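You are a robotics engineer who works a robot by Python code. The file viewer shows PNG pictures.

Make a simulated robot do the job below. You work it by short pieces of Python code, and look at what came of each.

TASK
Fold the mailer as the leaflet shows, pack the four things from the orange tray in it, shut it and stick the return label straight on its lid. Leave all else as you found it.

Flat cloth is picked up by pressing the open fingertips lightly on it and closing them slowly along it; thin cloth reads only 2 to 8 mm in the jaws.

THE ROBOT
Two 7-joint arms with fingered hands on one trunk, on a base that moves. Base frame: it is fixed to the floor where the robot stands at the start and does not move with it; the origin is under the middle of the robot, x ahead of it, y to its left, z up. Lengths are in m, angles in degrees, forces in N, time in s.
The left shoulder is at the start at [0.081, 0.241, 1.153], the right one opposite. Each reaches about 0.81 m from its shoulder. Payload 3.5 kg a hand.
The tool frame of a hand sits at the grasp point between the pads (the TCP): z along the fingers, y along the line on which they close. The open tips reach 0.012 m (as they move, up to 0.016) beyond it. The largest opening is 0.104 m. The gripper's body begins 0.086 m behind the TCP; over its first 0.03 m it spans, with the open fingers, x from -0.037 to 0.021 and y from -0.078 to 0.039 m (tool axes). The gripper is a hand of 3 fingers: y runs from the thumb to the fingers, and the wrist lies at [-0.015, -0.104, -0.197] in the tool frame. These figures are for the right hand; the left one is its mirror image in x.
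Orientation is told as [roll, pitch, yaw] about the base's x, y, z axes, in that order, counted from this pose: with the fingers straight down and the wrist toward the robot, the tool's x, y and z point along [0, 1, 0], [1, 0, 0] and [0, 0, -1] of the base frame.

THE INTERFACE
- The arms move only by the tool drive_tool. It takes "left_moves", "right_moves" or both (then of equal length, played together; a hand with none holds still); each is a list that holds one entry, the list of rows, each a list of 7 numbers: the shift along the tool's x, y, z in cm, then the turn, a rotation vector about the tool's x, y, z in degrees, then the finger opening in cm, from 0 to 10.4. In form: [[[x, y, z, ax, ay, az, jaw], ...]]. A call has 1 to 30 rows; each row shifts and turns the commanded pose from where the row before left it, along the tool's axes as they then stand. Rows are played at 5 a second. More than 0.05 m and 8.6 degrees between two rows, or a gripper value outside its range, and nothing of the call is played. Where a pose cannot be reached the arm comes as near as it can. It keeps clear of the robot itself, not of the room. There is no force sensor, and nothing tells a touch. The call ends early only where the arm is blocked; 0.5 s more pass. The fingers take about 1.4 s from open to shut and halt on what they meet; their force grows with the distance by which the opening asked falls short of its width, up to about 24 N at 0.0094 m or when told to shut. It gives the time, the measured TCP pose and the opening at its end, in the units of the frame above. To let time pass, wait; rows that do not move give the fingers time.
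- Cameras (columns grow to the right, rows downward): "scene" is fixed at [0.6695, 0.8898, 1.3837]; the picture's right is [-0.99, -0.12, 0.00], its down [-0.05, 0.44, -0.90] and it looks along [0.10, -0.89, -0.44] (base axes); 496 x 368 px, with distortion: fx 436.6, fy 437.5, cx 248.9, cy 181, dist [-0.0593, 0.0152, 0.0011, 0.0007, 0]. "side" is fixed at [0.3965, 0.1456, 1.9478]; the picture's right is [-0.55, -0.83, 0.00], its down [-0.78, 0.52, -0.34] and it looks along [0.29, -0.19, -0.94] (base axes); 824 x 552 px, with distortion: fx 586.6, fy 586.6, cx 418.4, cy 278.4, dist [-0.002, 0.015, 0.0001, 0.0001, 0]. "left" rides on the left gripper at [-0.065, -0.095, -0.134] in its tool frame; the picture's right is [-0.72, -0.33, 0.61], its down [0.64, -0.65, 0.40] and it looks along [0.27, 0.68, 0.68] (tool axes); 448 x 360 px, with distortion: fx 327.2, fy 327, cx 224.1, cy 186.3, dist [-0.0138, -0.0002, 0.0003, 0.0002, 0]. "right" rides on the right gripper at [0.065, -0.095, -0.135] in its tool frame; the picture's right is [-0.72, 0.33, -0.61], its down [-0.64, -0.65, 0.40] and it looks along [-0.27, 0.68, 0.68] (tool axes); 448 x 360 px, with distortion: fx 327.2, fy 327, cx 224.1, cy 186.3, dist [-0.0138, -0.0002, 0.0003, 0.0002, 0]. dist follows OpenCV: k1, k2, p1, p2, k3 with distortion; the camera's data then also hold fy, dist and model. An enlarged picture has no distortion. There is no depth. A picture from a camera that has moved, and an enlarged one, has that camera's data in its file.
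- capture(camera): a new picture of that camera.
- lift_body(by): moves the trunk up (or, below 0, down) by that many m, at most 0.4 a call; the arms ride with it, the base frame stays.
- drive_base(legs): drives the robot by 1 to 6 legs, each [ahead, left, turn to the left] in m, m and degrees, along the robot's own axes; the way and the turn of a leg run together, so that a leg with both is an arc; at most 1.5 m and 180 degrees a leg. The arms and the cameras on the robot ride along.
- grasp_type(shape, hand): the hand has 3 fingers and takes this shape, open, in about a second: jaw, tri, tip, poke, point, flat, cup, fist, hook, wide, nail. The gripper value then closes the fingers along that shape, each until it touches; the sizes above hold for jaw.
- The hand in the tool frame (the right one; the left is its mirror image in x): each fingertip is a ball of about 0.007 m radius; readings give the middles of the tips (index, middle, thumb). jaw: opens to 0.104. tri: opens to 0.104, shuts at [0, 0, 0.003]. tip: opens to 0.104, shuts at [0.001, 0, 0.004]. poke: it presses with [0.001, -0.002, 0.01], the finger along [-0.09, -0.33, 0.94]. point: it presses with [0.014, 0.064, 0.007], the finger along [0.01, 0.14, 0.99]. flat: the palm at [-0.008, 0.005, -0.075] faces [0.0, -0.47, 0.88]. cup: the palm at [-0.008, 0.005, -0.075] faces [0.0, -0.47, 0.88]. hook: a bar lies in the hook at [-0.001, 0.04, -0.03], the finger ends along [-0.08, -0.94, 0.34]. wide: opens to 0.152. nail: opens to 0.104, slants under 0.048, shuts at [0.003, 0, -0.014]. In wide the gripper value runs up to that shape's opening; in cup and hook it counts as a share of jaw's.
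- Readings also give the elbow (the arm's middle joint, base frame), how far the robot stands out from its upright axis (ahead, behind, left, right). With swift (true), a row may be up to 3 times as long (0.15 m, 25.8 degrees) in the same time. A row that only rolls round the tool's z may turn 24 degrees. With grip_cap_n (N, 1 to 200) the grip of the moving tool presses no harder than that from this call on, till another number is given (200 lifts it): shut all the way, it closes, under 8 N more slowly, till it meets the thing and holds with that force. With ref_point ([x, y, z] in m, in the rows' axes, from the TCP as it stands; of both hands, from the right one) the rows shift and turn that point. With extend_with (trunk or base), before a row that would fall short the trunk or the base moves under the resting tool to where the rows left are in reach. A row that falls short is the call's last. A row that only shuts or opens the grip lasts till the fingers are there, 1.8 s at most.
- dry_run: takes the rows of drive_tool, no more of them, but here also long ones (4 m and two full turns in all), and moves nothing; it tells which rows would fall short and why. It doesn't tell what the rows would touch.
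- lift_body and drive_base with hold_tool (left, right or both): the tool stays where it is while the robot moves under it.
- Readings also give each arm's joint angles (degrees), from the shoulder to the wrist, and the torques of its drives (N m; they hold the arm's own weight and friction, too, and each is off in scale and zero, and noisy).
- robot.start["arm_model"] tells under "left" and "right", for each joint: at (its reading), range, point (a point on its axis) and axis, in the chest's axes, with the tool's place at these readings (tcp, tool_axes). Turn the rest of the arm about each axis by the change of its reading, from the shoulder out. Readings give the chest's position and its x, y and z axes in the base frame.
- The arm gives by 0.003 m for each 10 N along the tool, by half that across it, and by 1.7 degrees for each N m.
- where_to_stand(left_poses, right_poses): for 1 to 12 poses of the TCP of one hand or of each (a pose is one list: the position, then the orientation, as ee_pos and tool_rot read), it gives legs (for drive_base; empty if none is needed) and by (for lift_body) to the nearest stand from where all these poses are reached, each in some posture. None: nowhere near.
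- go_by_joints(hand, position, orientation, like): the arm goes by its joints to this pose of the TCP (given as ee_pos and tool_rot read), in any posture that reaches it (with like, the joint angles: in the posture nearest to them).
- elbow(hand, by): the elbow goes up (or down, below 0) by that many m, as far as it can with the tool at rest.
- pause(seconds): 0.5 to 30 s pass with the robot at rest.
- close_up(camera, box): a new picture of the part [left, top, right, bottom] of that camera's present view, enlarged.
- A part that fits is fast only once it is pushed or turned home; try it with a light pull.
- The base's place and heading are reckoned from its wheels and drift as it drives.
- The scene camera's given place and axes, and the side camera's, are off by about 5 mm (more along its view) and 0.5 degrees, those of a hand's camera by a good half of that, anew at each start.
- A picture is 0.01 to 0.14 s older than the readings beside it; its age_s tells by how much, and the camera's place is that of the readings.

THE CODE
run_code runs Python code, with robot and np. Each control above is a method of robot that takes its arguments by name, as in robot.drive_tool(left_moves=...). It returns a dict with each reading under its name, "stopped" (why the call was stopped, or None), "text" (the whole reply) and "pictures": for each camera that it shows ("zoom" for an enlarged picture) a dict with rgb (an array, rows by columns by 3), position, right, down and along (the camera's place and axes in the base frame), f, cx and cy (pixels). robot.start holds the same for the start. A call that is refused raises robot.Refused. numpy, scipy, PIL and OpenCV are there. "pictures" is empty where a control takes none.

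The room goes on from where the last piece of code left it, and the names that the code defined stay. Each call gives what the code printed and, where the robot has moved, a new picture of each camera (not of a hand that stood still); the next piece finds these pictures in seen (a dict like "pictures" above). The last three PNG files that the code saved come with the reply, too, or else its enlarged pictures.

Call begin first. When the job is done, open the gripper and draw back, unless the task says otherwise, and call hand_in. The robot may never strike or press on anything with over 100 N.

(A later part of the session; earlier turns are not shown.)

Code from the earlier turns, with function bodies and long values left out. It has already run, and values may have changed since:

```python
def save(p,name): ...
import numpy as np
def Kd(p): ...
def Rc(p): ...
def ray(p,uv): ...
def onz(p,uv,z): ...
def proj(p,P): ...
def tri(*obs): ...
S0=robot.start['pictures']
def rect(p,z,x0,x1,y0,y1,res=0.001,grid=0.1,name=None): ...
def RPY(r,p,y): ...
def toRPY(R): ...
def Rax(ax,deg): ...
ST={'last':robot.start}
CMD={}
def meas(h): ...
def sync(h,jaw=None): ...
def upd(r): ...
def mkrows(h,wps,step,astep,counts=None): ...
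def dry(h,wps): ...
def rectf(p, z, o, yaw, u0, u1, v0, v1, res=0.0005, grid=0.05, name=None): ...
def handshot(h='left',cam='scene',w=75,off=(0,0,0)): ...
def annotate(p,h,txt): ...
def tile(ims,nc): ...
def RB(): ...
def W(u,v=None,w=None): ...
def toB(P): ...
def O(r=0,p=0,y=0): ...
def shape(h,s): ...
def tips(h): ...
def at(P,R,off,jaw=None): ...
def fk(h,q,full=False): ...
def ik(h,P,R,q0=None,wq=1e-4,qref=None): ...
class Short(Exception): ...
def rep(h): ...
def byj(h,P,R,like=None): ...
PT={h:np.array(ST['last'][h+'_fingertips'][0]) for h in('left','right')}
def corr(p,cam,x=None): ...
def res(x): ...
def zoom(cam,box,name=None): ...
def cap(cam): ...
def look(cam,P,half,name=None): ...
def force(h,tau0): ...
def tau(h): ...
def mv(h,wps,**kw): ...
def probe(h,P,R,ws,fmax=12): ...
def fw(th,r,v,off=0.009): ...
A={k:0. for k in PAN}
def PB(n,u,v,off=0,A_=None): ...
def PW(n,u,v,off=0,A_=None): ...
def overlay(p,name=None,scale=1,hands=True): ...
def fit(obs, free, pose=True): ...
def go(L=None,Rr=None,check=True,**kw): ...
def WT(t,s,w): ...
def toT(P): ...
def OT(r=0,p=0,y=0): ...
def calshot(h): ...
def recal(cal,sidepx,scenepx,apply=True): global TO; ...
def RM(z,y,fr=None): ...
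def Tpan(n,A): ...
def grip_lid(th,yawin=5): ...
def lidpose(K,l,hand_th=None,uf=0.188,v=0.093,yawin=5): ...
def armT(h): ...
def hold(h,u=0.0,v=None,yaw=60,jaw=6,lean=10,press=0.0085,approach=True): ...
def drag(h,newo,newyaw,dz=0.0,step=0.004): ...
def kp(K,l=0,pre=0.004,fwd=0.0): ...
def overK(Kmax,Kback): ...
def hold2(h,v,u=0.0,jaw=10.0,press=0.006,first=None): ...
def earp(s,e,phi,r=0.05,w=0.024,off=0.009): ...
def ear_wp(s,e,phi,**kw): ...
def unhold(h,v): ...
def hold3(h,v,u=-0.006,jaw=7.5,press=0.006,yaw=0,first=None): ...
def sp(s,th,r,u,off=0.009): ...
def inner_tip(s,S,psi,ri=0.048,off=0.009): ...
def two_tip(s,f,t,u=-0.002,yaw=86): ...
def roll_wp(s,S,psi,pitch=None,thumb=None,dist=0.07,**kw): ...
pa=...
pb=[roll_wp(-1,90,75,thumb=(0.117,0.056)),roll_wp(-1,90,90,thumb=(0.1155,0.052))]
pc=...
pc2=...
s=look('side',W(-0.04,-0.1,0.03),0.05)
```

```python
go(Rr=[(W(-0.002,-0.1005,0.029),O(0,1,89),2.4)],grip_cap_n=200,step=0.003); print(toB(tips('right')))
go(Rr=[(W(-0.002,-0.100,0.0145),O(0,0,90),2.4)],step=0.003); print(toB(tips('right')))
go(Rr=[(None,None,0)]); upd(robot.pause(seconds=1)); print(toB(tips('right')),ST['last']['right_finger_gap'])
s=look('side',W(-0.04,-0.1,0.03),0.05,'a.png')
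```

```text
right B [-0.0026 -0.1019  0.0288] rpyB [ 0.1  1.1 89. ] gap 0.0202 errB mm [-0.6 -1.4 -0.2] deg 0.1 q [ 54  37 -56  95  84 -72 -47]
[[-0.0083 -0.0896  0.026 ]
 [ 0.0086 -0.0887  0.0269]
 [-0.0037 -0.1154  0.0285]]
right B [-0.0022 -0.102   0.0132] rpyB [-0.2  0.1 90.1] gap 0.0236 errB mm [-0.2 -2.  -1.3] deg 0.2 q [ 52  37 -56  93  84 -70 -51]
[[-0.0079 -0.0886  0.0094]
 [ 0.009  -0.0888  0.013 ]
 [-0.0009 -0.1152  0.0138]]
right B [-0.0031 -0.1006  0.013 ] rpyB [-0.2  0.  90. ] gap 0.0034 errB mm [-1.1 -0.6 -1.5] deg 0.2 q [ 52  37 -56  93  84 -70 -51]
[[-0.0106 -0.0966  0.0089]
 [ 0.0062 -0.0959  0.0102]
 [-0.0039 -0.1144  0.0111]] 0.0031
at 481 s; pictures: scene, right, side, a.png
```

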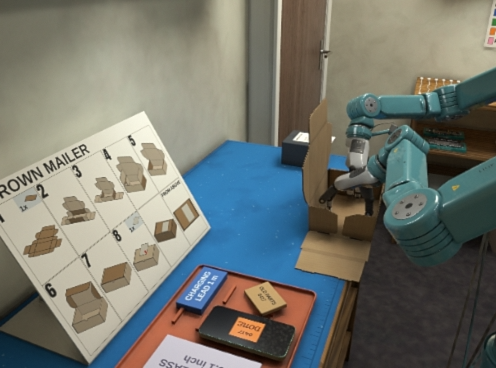

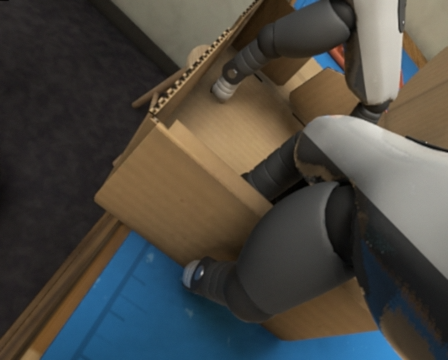

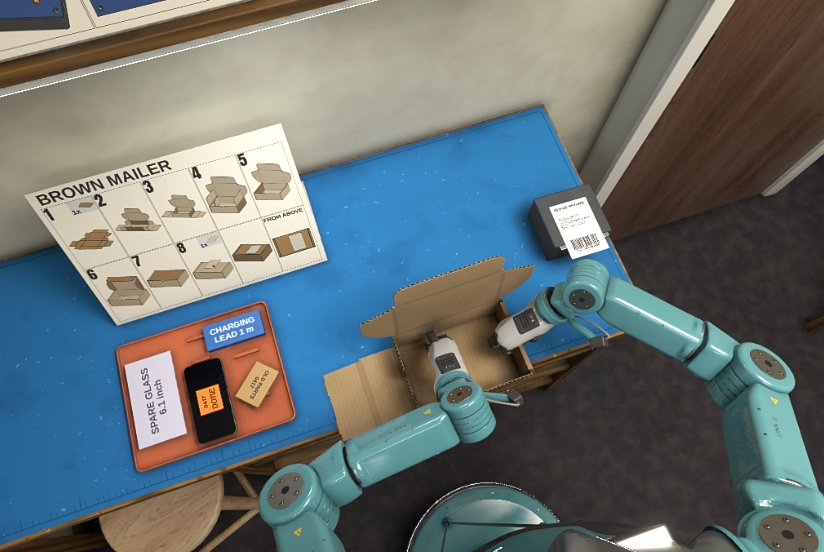

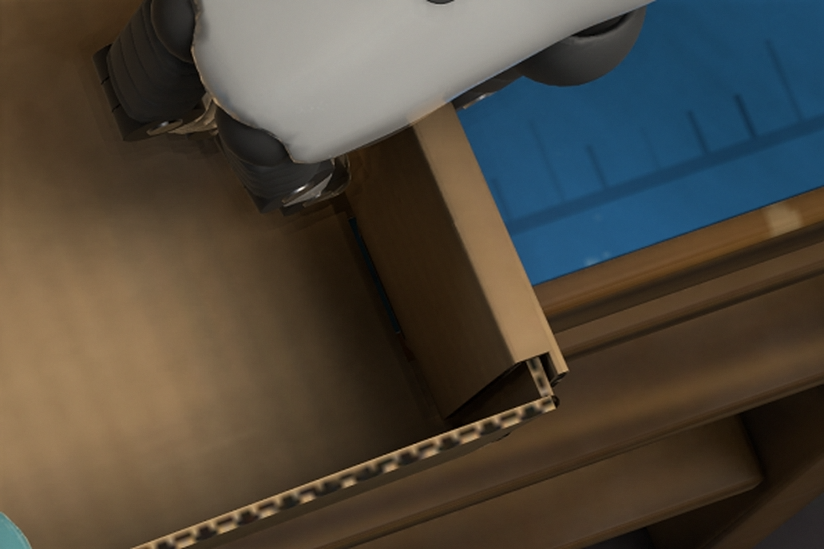

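```python
go(Rr=[(None,None,3.5)])
go(Rr=[(W(-0.002,-0.103,0.1),None),(W(-0.0,-0.16,0.13),O(0,-10,80))],step=0.015); upd(robot.pause(seconds=1))
A.update(SR=90,PR=90,IR=90,EFR=90,EKR=90)
s=look('side',W(-0.0,-0.06,0.03),0.11,'a.png'); overlay(s,'b.png');
```

```text
right B [-0.0035 -0.101   0.0132] rpyB [-0.2  0.1 90.1] gap 0.0364 errB mm [-1.5 -1.  -1.3] deg 0.2 q [ 52  37 -56  93  84 -70 -51]
right B [ 0.0009 -0.1609  0.1288] rpyB [ -0.1 -10.   80. ] gap 0.0365 errB mm [ 0.9 -0.9 -1.2] deg 0.1 q [ 53  52 -43 103  99 -70 -45]
at 487 s; pictures: scene, right, side, a.png, b.png
```

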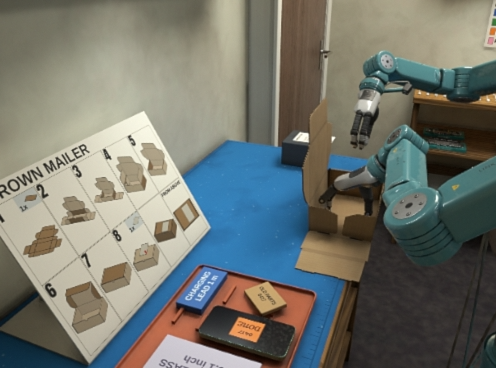

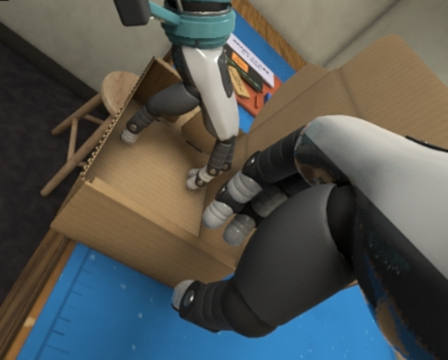

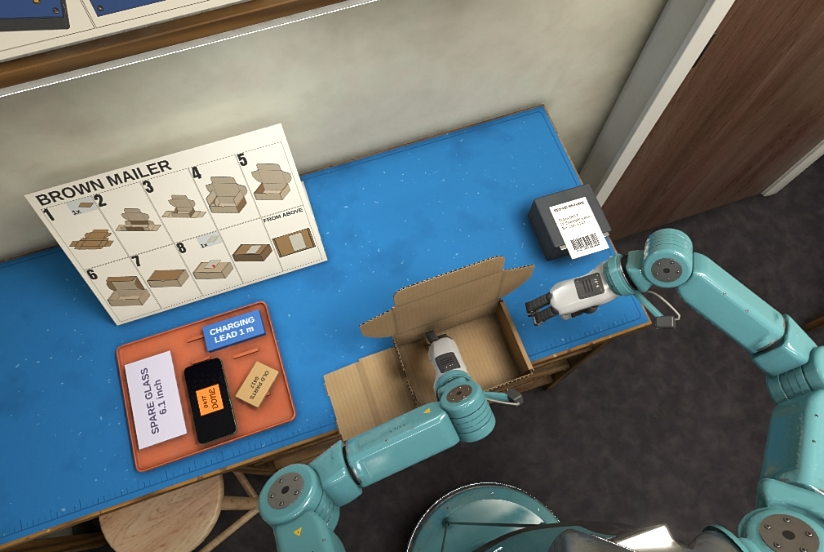

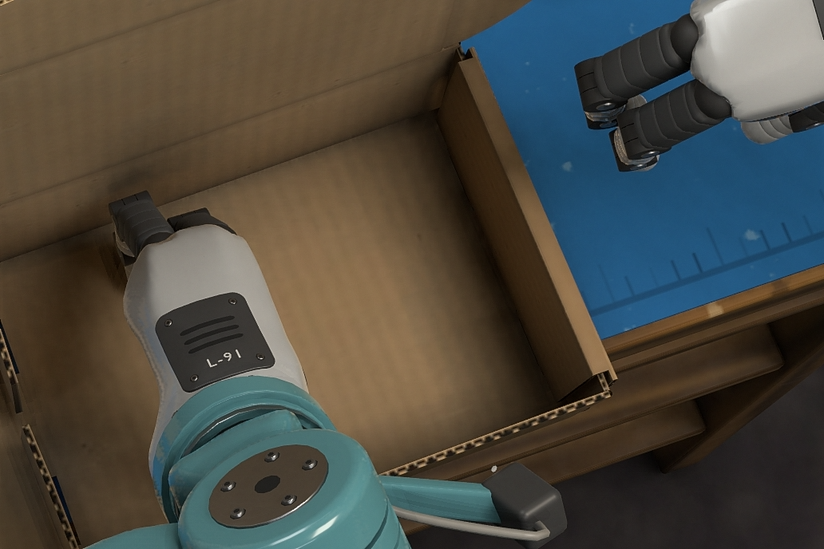

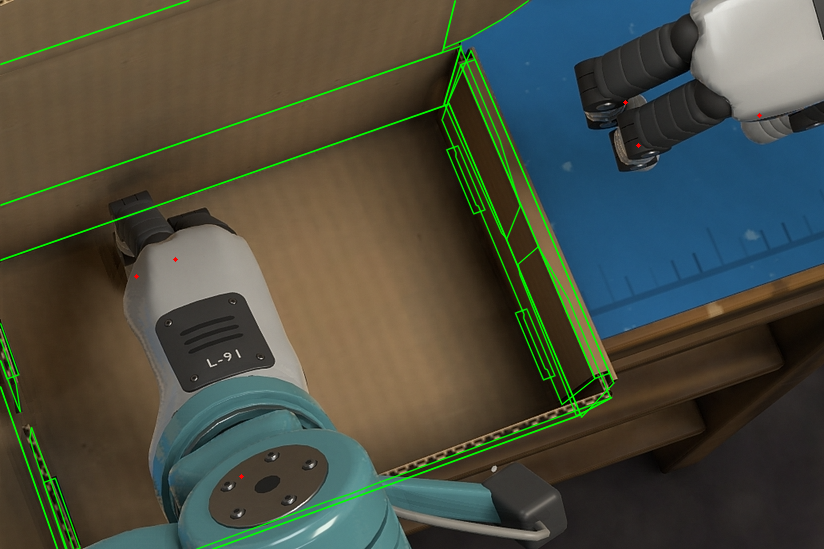

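```python
def unhold3(h):
    P,R=CMD[h][:2]
    mv(h,[(np.r_[P[:2],0.854+0.03],R,7),(np.r_[P[:2],0.854+0.115]+RB()@[-0.004,0,0],R,6.5)],step=0.015,quiet=True)
unhold3('left')
go(L=[(W(-0.02,0.13,0.125),O(0,-3,-25)),(W(-0.03,0.25,0.11),O(0,-15,-50))]); shape('left','point')
hold3('right',0.015,first=[(W(-0.015,-0.1,0.13),O(0,0,35),6.5)])
Rs=O(0,-42,-25)
go(L=[at(W(-0.09,0.2,0.06),O(0,-38,-35),PT['left']),at(W(-0.1,0.17,0.0),Rs,PT['left']),at(W(-0.09,0.165,-0.02),Rs,PT['left'])],step=0.02)
s=look('side',W(-0.02,0.1,0.0),0.14); overlay(s,'a.png');
```

```text
left B [-0.0286  0.2488  0.1111] rpyB [  0.1 -14.9 -49.6] gap 0.0661 errB mm [ 1.4 -1.2  1.1] deg 0.4 q [ 51  81 -62 129  76 -29  -2]
right B [-0.0039  0.0164  0.0115] rpyB [-0.  -0.4  0.1] gap 0.0718 errB mm [2.1 1.4 5.5] deg 0.4 q [ 53  15 -75 107  13 -94  74]
hold force [-1.7 -1.7 20.1] tips [[0.04, 0.022, 0.008], [0.04, 0.005, 0.009], [-0.05, 0.015, 0.009]]
left B [-0.1251  0.1957 -0.0611] rpyB [  0.3 -42.1 -25.3] gap 0.0962 errB mm [ 1.  -1.   0.4] deg 0.3 q [ -22   46  -37  114 -103  -28  126]
at 504 s; pictures: scene, right, left, side, a.png
```

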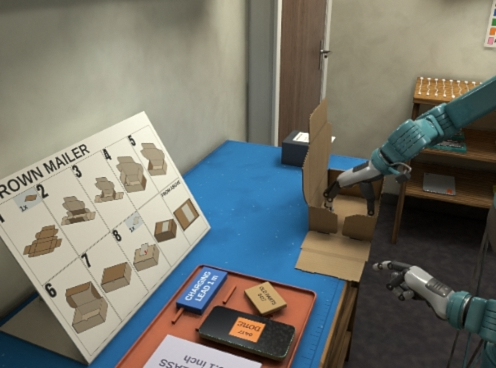

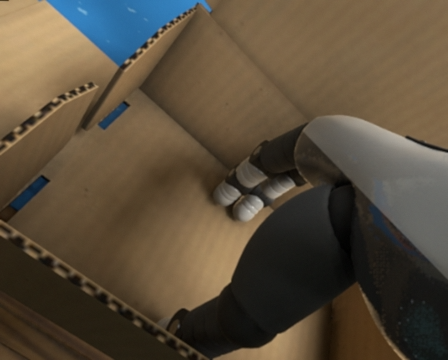

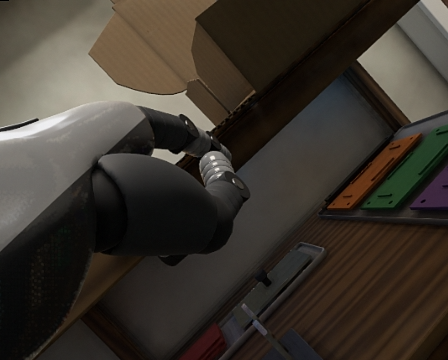

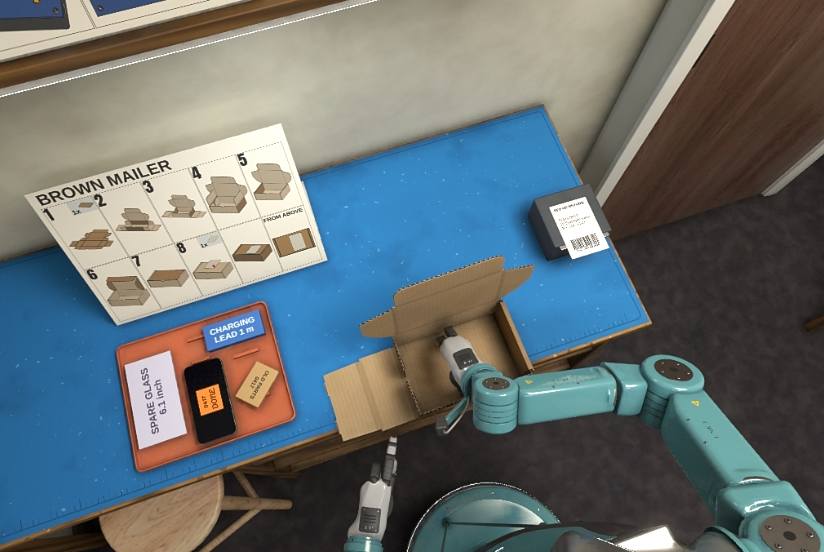

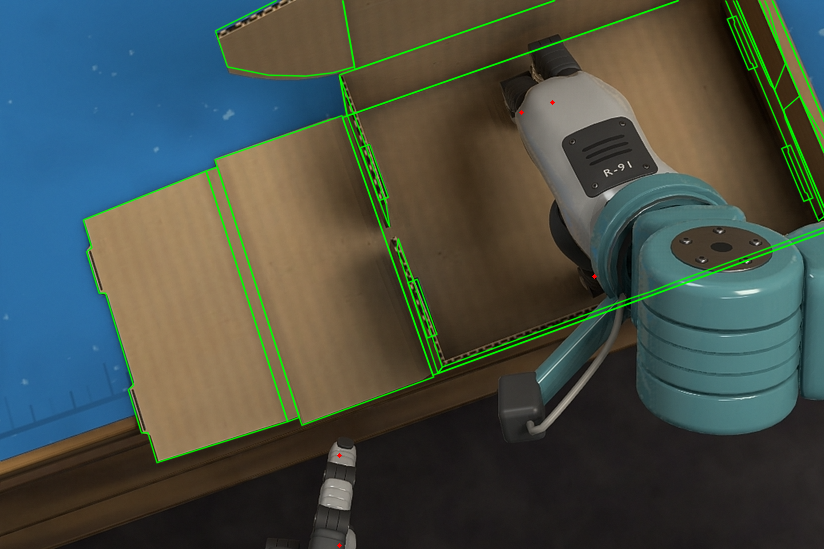

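```python
go(L=[at(W(-0.056,0.165,-0.02),Rs,PT['left']),at(W(-0.056,0.165,0.0),Rs,PT['left']),at(sp(1,25,0.057,-0.053,0.013),Rs,PT['left']),at(sp(1,40,0.057,-0.05,0.013),O(0,-40,-28),PT['left'])],step=0.006)
A['SL']=42; overlay(look('side',W(-0.02,0.1,0.0),0.14),'a.png')
go(L=[at(sp(1,th,0.056,-0.045,o),O(0,p,-y),PT['left']) for th,o,p,y in((55,0.012,-38,30),(70,0.01,-35,32),(82,0.009,-32,34),(89,0.009,-32,34))],step=0.006)
A['SL']=89; overlay(look('side',W(-0.02,0.1,0.03),0.14),'b.png')
go(L=[at(sp(1,th,0.056,-0.048,0.012),O(0,-32,-34),PT['left']) for th in (75,60,45)]+[at(W(-0.09,0.19,0.04),O(0,-28,-36),PT['left'])],step=0.012)
A['SL']=55; s=look('side',W(-0.02,0.1,0.03),0.14); overlay(s,'c.png');
```

```text
left B [-0.0851  0.1943 -0.0092] rpyB [  0.2 -40.  -28. ] gap 0.0 errB mm [0.5 0.6 3. ] deg 0.2 q [-18  50 -31 124 -70 -20  98]
left B [-0.0791  0.1569  0.0257] rpyB [ -0.1 -32.2 -33.7] gap 0.0 errB mm [ 1.9 -1.1  1.7] deg 0.3 q [  6  59 -51 134 -30 -33  70]
left B [-0.1255  0.2316  0.0124] rpyB [  0.3 -28.  -35.9] gap 0.0961 errB mm [ 0.8 -1.5  1.5] deg 0.3 q [-18  75 -33 136 -50 -24  95]
at 513 s; pictures: scene, left, side, a.png, b.png, c.png
```

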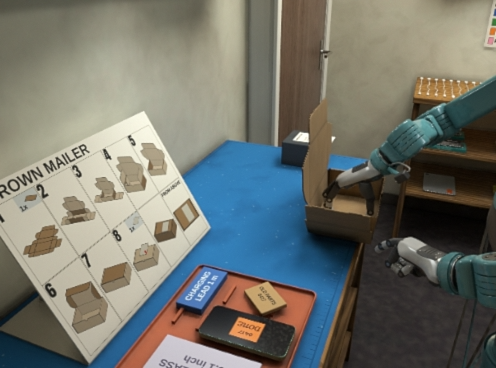

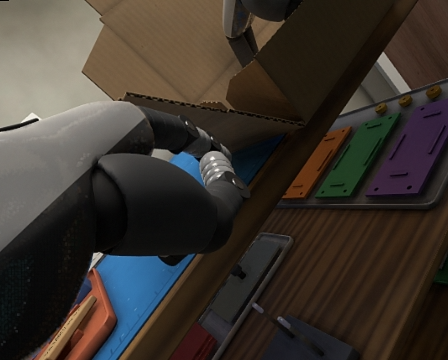

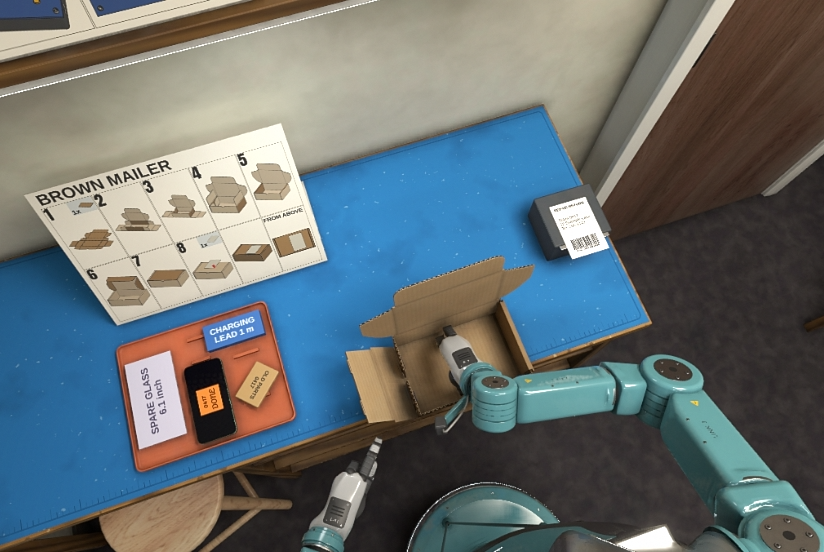

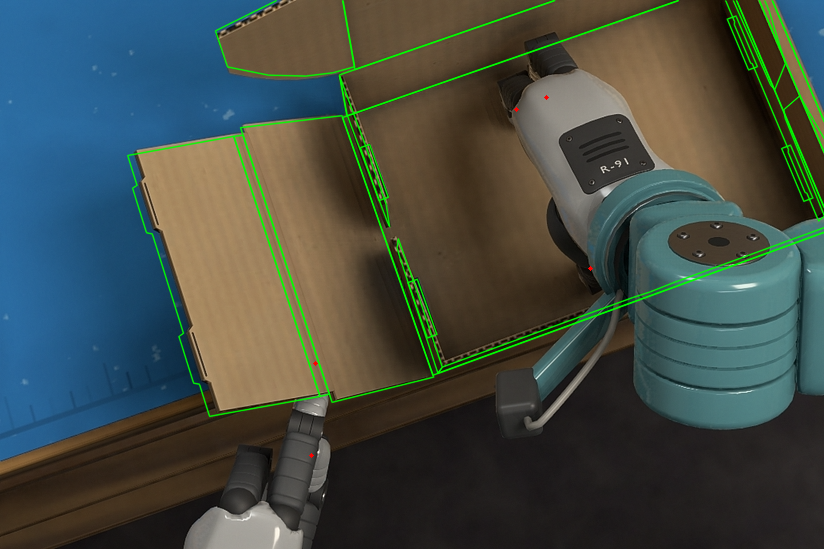

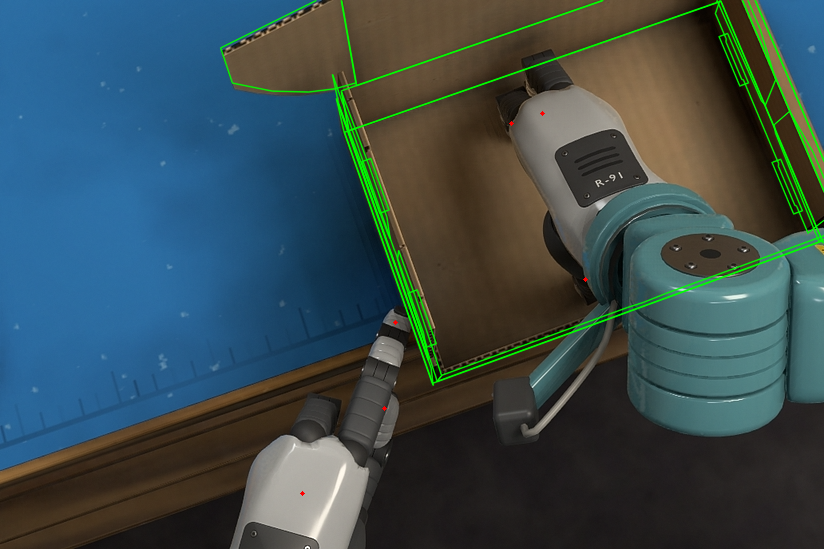

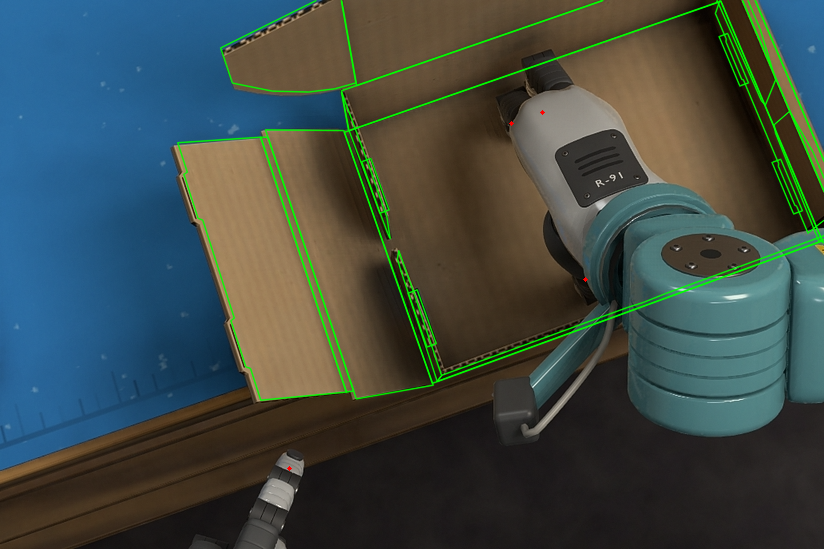

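```python
go(L=[at(W(-0.08,0.25,0.07),O(0,-22,-48),PT['left']),at(W(-0.03,0.29,0.15),O(0,-15,-62),PT['left'])])
Pq,Rq=W(0.0,0.32,0.17),O(0,-30,-80)
q,e_=ik('left',Pq,Rq,q0=[42,58,-36,85,114,-66,-68]); print(q,e_)
byj('left',Pq,Rq,like=q); shape('left','jaw'); go(L=[(None,None,5.5)]); print(ST['last']['left_fingertips'])
R=CMD['right'][1]
go(Rr=[(W(-0.006,0.015,0.022),R),(W(-0.006,-0.03,0.022),R)],step=0.012,quiet=True); t0=tau('right')
go(Rr=[(W(-0.006,-0.03,0.007),R)],step=0.004); print(force('right',t0))
pa=[roll_wp(1,50,0,-42,off=0.03),roll_wp(1,55,0,-42,off=0.014),roll_wp(1,66,8,-42,off=0.011),roll_wp(1,78,18,-42),roll_wp(1,90,30,-42),roll_wp(1,90,45,-42),roll_wp(1,90,60,-40)]
pb=[roll_wp(1,90,75,thumb=(0.117,0.056)),roll_wp(1,90,90,thumb=(0.1155,0.052))]
pc=[roll_wp(1,90,105,thumb=(0.1155,0.05)),roll_wp(1,90,120,thumb=(0.1155,0.046))]
pc2=[roll_wp(1,90,135,thumb=(0.115,0.042)),roll_wp(1,90,150,thumb=(0.115,0.034)),roll_wp(1,90,165,thumb=(0.115,0.026))]
print(dry('left',pa+pb+pc+pc2))
go(L=pa[:1],step=0.015); go(L=pa[1:]+pb,step=0.006,astep=3)
A.update(SL=90,PL=45,IL=45); s=look('side',W(-0.0,0.06,0.05),0.13); overlay(s,'a.png');
```

```text
left B [-0.047   0.3468  0.1368] rpyB [  0.1 -15.  -62. ] gap 0.0961 errB mm [-0.8 -2.5  2.8] deg 0.1 q [-45  86  40 114 -53  45 119]
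[ 34.5  67.2 -23.9  91.6 133.5 -72.5 -75. ] 0.0
left B [0.0001 0.3207 0.1707] rpyB [  0.  -30.1 -79.7] gap 0.0961 errB mm [0.1 0.7 0.7] deg 0.3 q [ 34  67 -23  92 133 -73 -74]
left B [-0.      0.3208  0.1704] rpyB [  0.  -30.1 -79.7] gap 0.0528 errB mm [-0.1  0.1 -0.3] deg 0.0 q [ 34  67 -23  92 133 -73 -74]
[[-0.0061, 0.0328, 0.0037], [0.0115, 0.0353, 0.0042], [-0.0005, -0.0327, 0.0035]]
right B [-0.0043 -0.0299  0.0124] rpyB [-0.2 -0.4  0.1] gap 0.0731 errB mm [1.7 0.1 5.4] deg 0.5 q [ 51  23 -73 113  14 -92  73]
[-0.5 -0.7 16.8]
every row is in reach
left fingertips at the last pose, as now bent (base frame): [[0.547, 0.01, 0.879], [0.564, 0.006, 0.879], [0.566, 0.077, 0.879]]
left B [-0.0052  0.2376  0.0549] rpyB [  0.2 -42.  -86.1] gap 0.0544 errB mm [-3.1  0.1  0.2] deg 0.1 q [ 29  47 -28  78 132 -74 -94]
left B [-0.0046  0.0873  0.0683] rpyB [  0.2 -26.9 -86.2] gap 0.0534 errB mm [-2.5  0.4 -2.2] deg 0.3 q [ 44  40 -49  99 104 -52 -59]
at 537 s; pictures: scene, right, left, side, a.png
```

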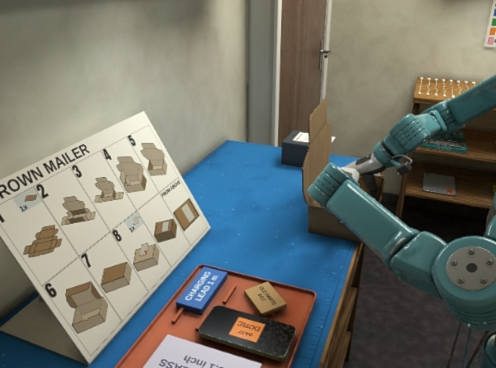

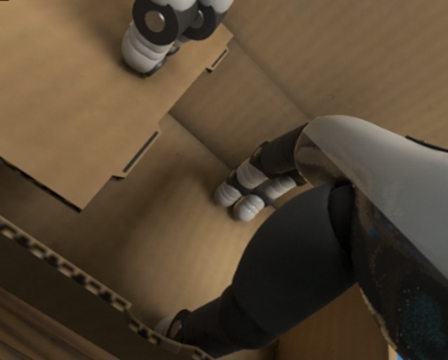

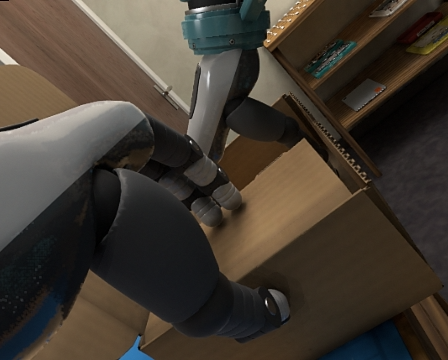

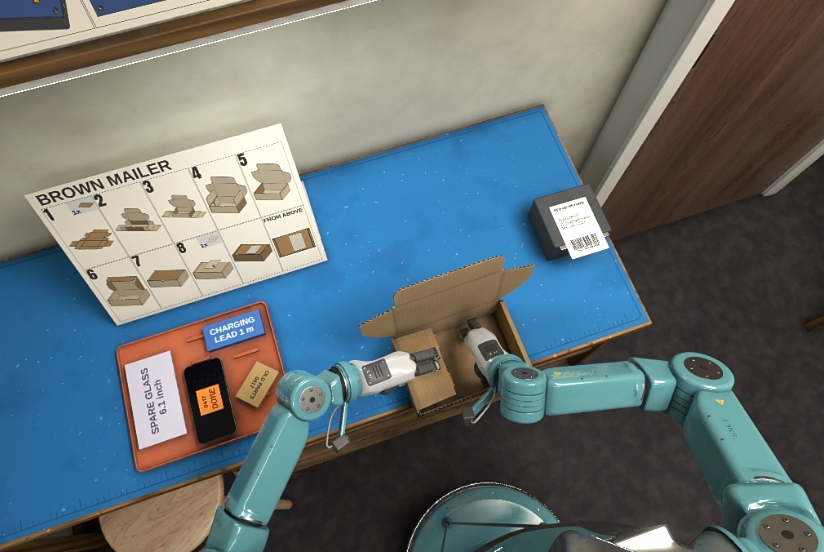

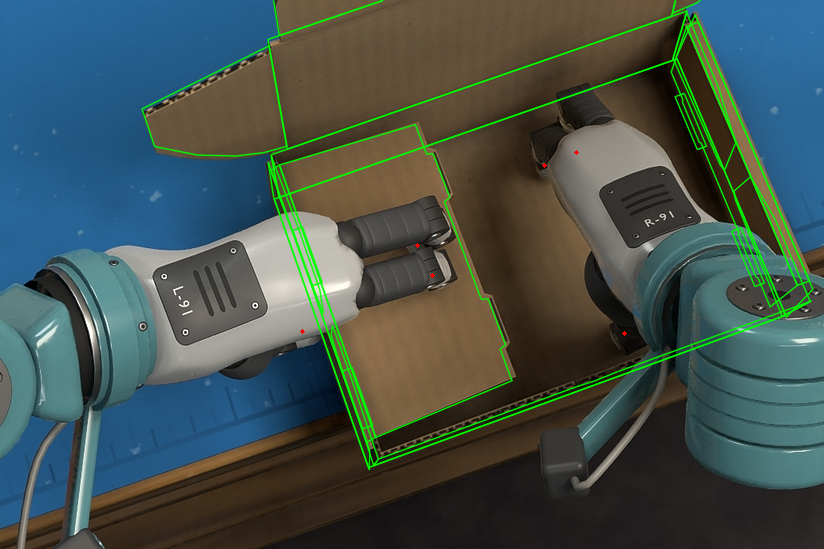

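```python
go(L=pc+pc2,step=0.004,astep=3,grip_cap_n=200); print(toB(tips('left')))
go(L=[(W(-0.002,0.099,0.022),O(0,0,-89),2.2),(W(-0.002,0.101,0.0155),O(0,0,-90),2.2)],step=0.003); print(toB(tips('left')))
go(L=[(None,None,0)]); upd(robot.pause(seconds=1)); print(toB(tips('left')),ST['last']['left_finger_gap'])
s=look('right',W(0.0,0.1,0.02),0.07,'a.png')
```

```text
left B [-0.0024  0.0976  0.0306] rpyB [ -0.1  -0.2 -86. ] gap 0.025 errB mm [-0.4 -0.1  1. ] deg 0.2 q [ 58  36 -65  99  80 -63 -34]
[[-0.007   0.0822  0.0278]
 [ 0.0097  0.0815  0.0286]
 [-0.0027  0.1146  0.0283]]
left B [-0.0035  0.0969  0.0208] rpyB [  0.3  -0.3 -90. ] gap 0.0252 errB mm [-1.5 -4.1  5.3] deg 0.4 q [ 58  35 -65  96  82 -64 -41]
[[-0.0084  0.0786  0.0183]
 [ 0.0076  0.0795  0.0183]
 [-0.0032  0.1151  0.0177]]
left B [-0.0027  0.0994  0.0193] rpyB [  0.2  -0.1 -90.1] gap 0.0218 errB mm [-0.7 -1.6  3.8] deg 0.3 q [ 58  35 -65  96  82 -64 -41]
[[-0.0091  0.0877  0.0169]
 [ 0.0076  0.0877  0.0181]
 [-0.0039  0.1142  0.018 ]] 0.0199
at 546 s; pictures: scene, left, side, a.png
```

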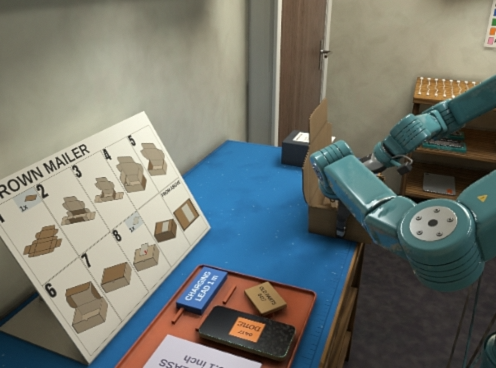

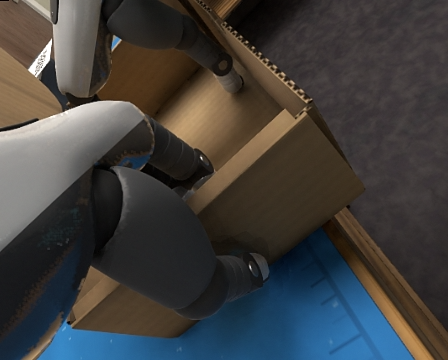

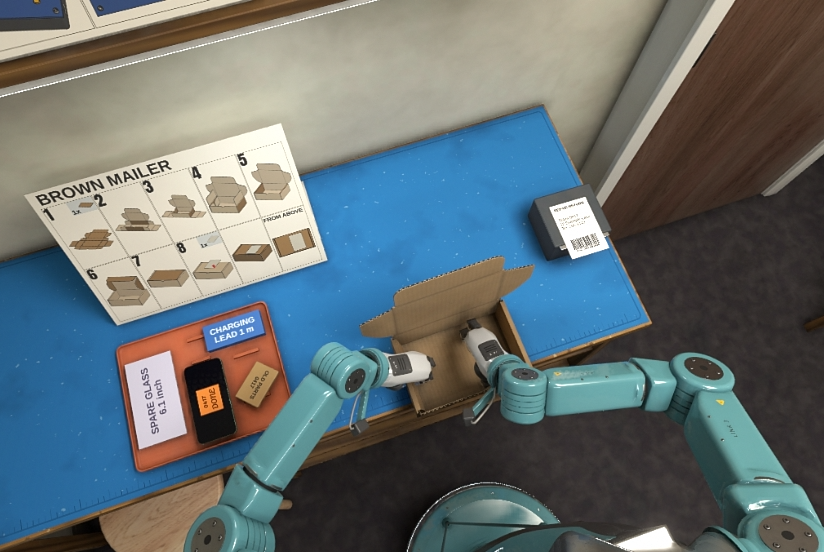

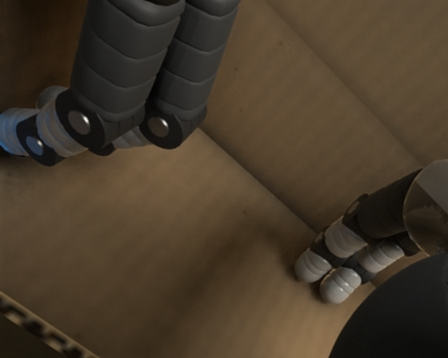

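```python
go(L=[(W(-0.002,0.1005,0.02),O(0,0,-90),2.5)],step=0.003); print(toB(tips('left')))
go(L=[(W(-0.002,0.101,0.0135),O(0,0,-90),2.5)],step=0.003); print(toB(tips('left')))
go(L=[(None,None,0)]); upd(robot.pause(seconds=1)); print(toB(tips('left')),ST['last']['left_finger_gap'])
```

```text
left B [-0.0032  0.1007  0.0204] rpyB [  0.1   0.3 -90.2] gap 0.0229 errB mm [-1.2  0.2  0.4] deg 0.4 q [ 58  35 -65  96  82 -64 -40]
[[-0.0096  0.0882  0.0187]
 [ 0.008   0.0869  0.019 ]
 [-0.0025  0.1175  0.0181]]
left B [-0.0036  0.1002  0.0122] rpyB [  0.1   0.2 -90.2] gap 0.026 errB mm [-1.6 -0.8 -1.3] deg 0.3 q [ 57  35 -65  95  82 -63 -41]
[[-0.0085  0.0867  0.0104]
 [ 0.0077  0.0876  0.0108]
 [-0.0038  0.1169  0.0114]]
left B [-0.0034  0.0998  0.0134] rpyB [  0.    0.1 -90.1] gap 0.0199 errB mm [-1.4 -1.2 -0.1] deg 0.2 q [ 57  35 -65  95  82 -63 -41]
[[-0.0079  0.0958  0.0106]
 [ 0.0082  0.0958  0.0094]
 [-0.003   0.1155  0.0105]] 0.011
at 550 s; pictures: scene, left, side
```

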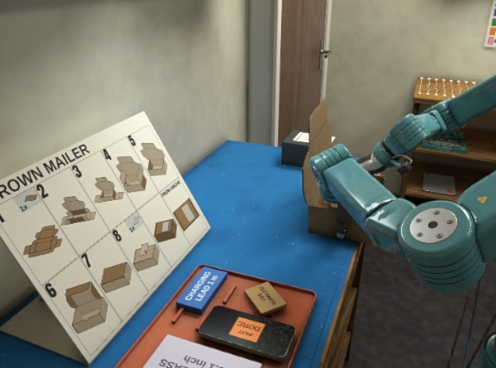

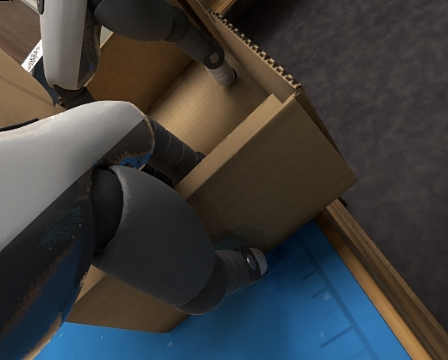

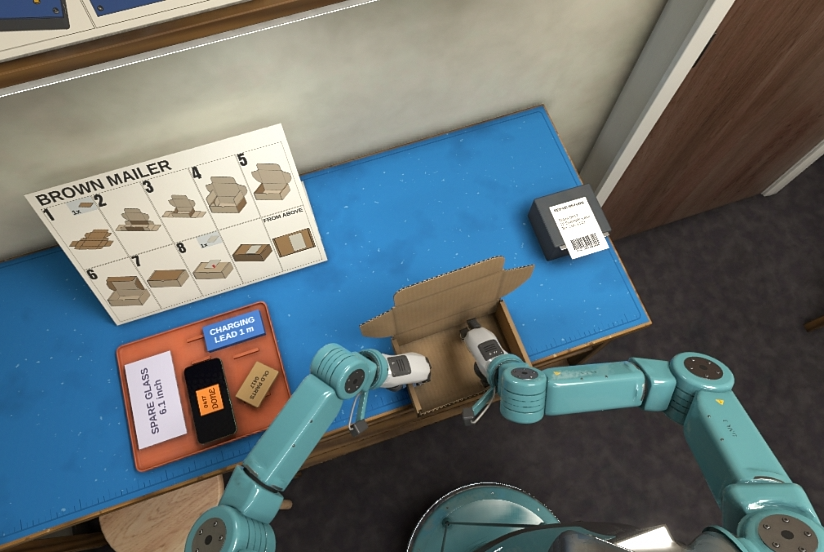

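```python
go(L=[(None,None,3.5)])
go(L=[(W(-0.002,0.102,0.1),None),(W(-0.0,0.19,0.13),O(0,-10,-75))],step=0.015); upd(robot.pause(seconds=1))
look('right',W(0.0,0.1,0.02),0.08,'b.png')
unhold3('right')
go(Rr=[(W(-0.01,-0.12,0.13),O(0,0,30)),(W(-0.0,-0.22,0.14),O(0,-10,60))])
A.update(SL=90,PL=90,IL=90,EFL=90,EKL=90)
s=look('side',W(0.02,0.0,0.05),0.16,'a.png'); overlay(s,'c.png');
```

```text
left B [-0.0042  0.0997  0.0118] rpyB [  0.2   0.1 -90.2] gap 0.0357 errB mm [-2.2 -1.3 -1.7] deg 0.3 q [ 57  35 -65  95  82 -63 -41]
left B [-0.0012  0.1903  0.1278] rpyB [  0.1  -9.9 -75.4] gap 0.0362 errB mm [-1.2  0.3 -2.2] deg 0.4 q [ 56  57 -51 112  96 -60 -33]
right B [ 0.0013 -0.2208  0.1379] rpyB [ -0.1 -10.   60.2] gap 0.066 errB mm [ 1.3 -0.8 -2.1] deg 0.2 q [ 51  68 -45 112  98 -55 -30]
at 560 s; pictures: scene, right, left, side, b.png, a.png, c.png
```

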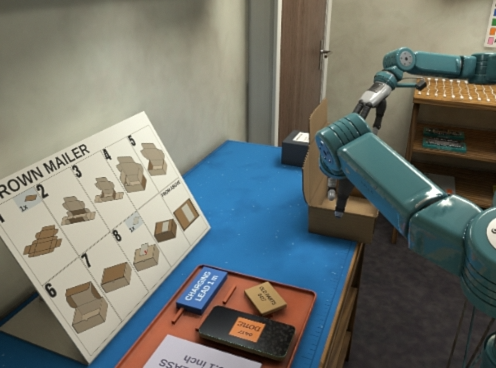

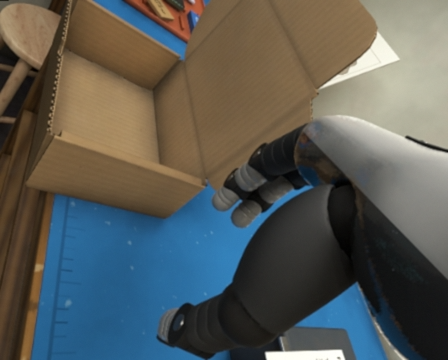

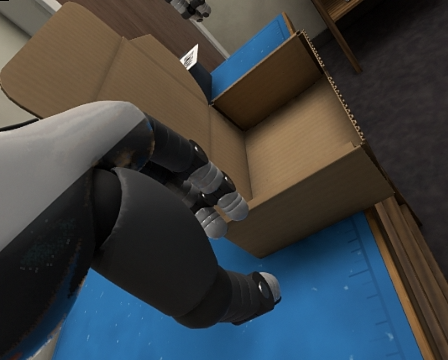

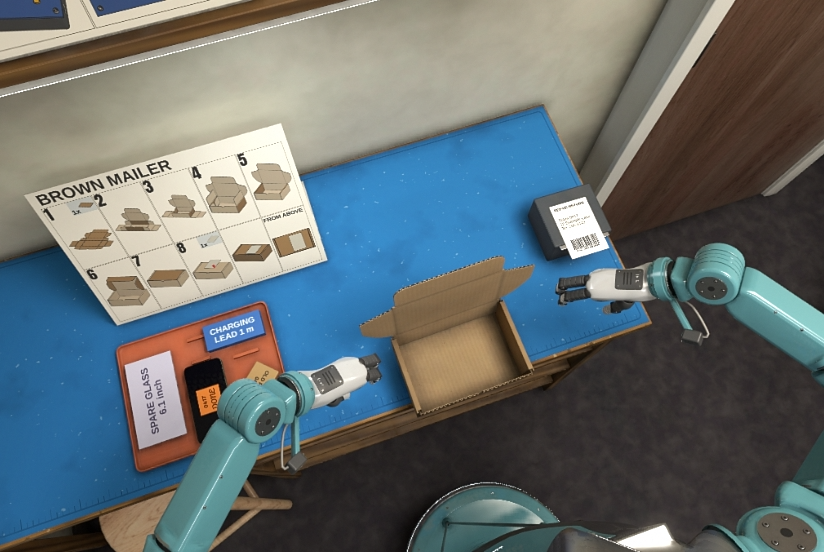

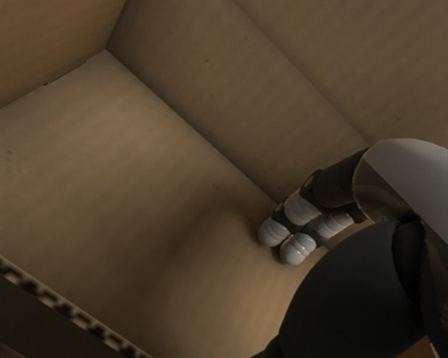

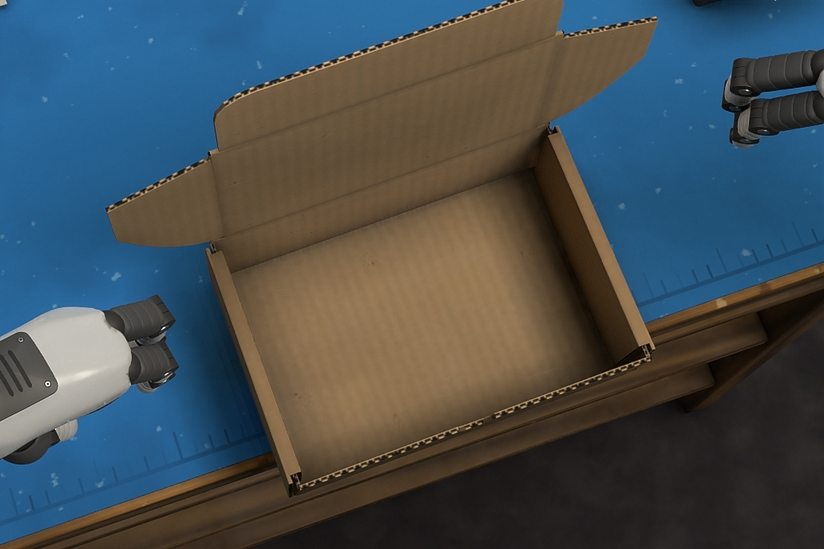

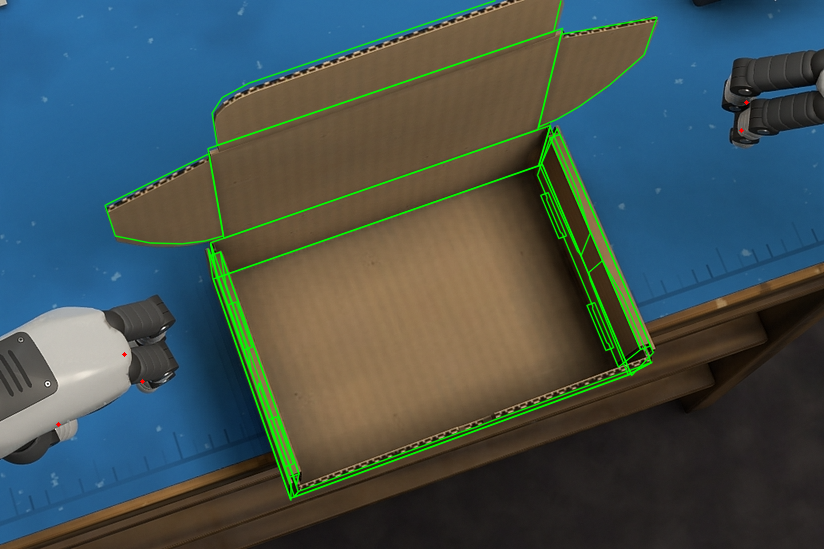

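```python
go(L=[(W(-0.01,0.19,0.2),O(0,-10,-60))])
r=upd(robot.elbow(hand='left',by=-0.1)); sync('left')
s=zoom('side',[90,295,330,475],'a.png'); c=zoom('scene',[110,250,330,368],'b.png')
S0s=corr(S0['side'],'side')
print('foot',toT(onz(S0s,(291,505),0.0)))
for z in (0.45,0.55,0.65): print(z,toT(onz(S0s,[(222,490),(205,545),(100,525),(160,500)],z)).round(3).tolist())
sr=zoom('side',[60,440,330,552],'c.png')
print('base',toT(list(ST['last']['robot x, y, heading'][:2])+[0]),toT(onz(cap('side'),[(408,545),(440,497),(490,483),(540,497)],0.25)).round(3))
```

```text
left B [-0.0117  0.1896  0.1983] rpyB [  0.1  -9.8 -60.3] gap 0.0362 errB mm [-1.7 -0.4 -1.7] deg 0.4 q [ 62  62 -48 124  86 -61  -4]
foot [-0.0668  0.8985 -0.854 ]
0.45 [[-0.005, 0.96, -0.404], [-0.111, 1.022, -0.404], [0.008, 1.246, -0.404], [0.019, 1.105, -0.404]]
0.55 [[-0.015, 0.931, -0.304], [-0.114, 0.988, -0.304], [-0.003, 1.198, -0.304], [0.007, 1.066, -0.304]]
0.65 [[-0.025, 0.902, -0.204], [-0.117, 0.955, -0.204], [-0.014, 1.149, -0.204], [-0.005, 1.027, -0.204]]
base [-0.4156  0.3905 -0.854 ] [[-0.27   0.581 -0.604]
 [-0.184  0.462 -0.604]
 [-0.192  0.321 -0.604]
 [-0.268  0.205 -0.604]]
at 563 s; pictures: scene, left, side, a.png, b.png, c.png
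```

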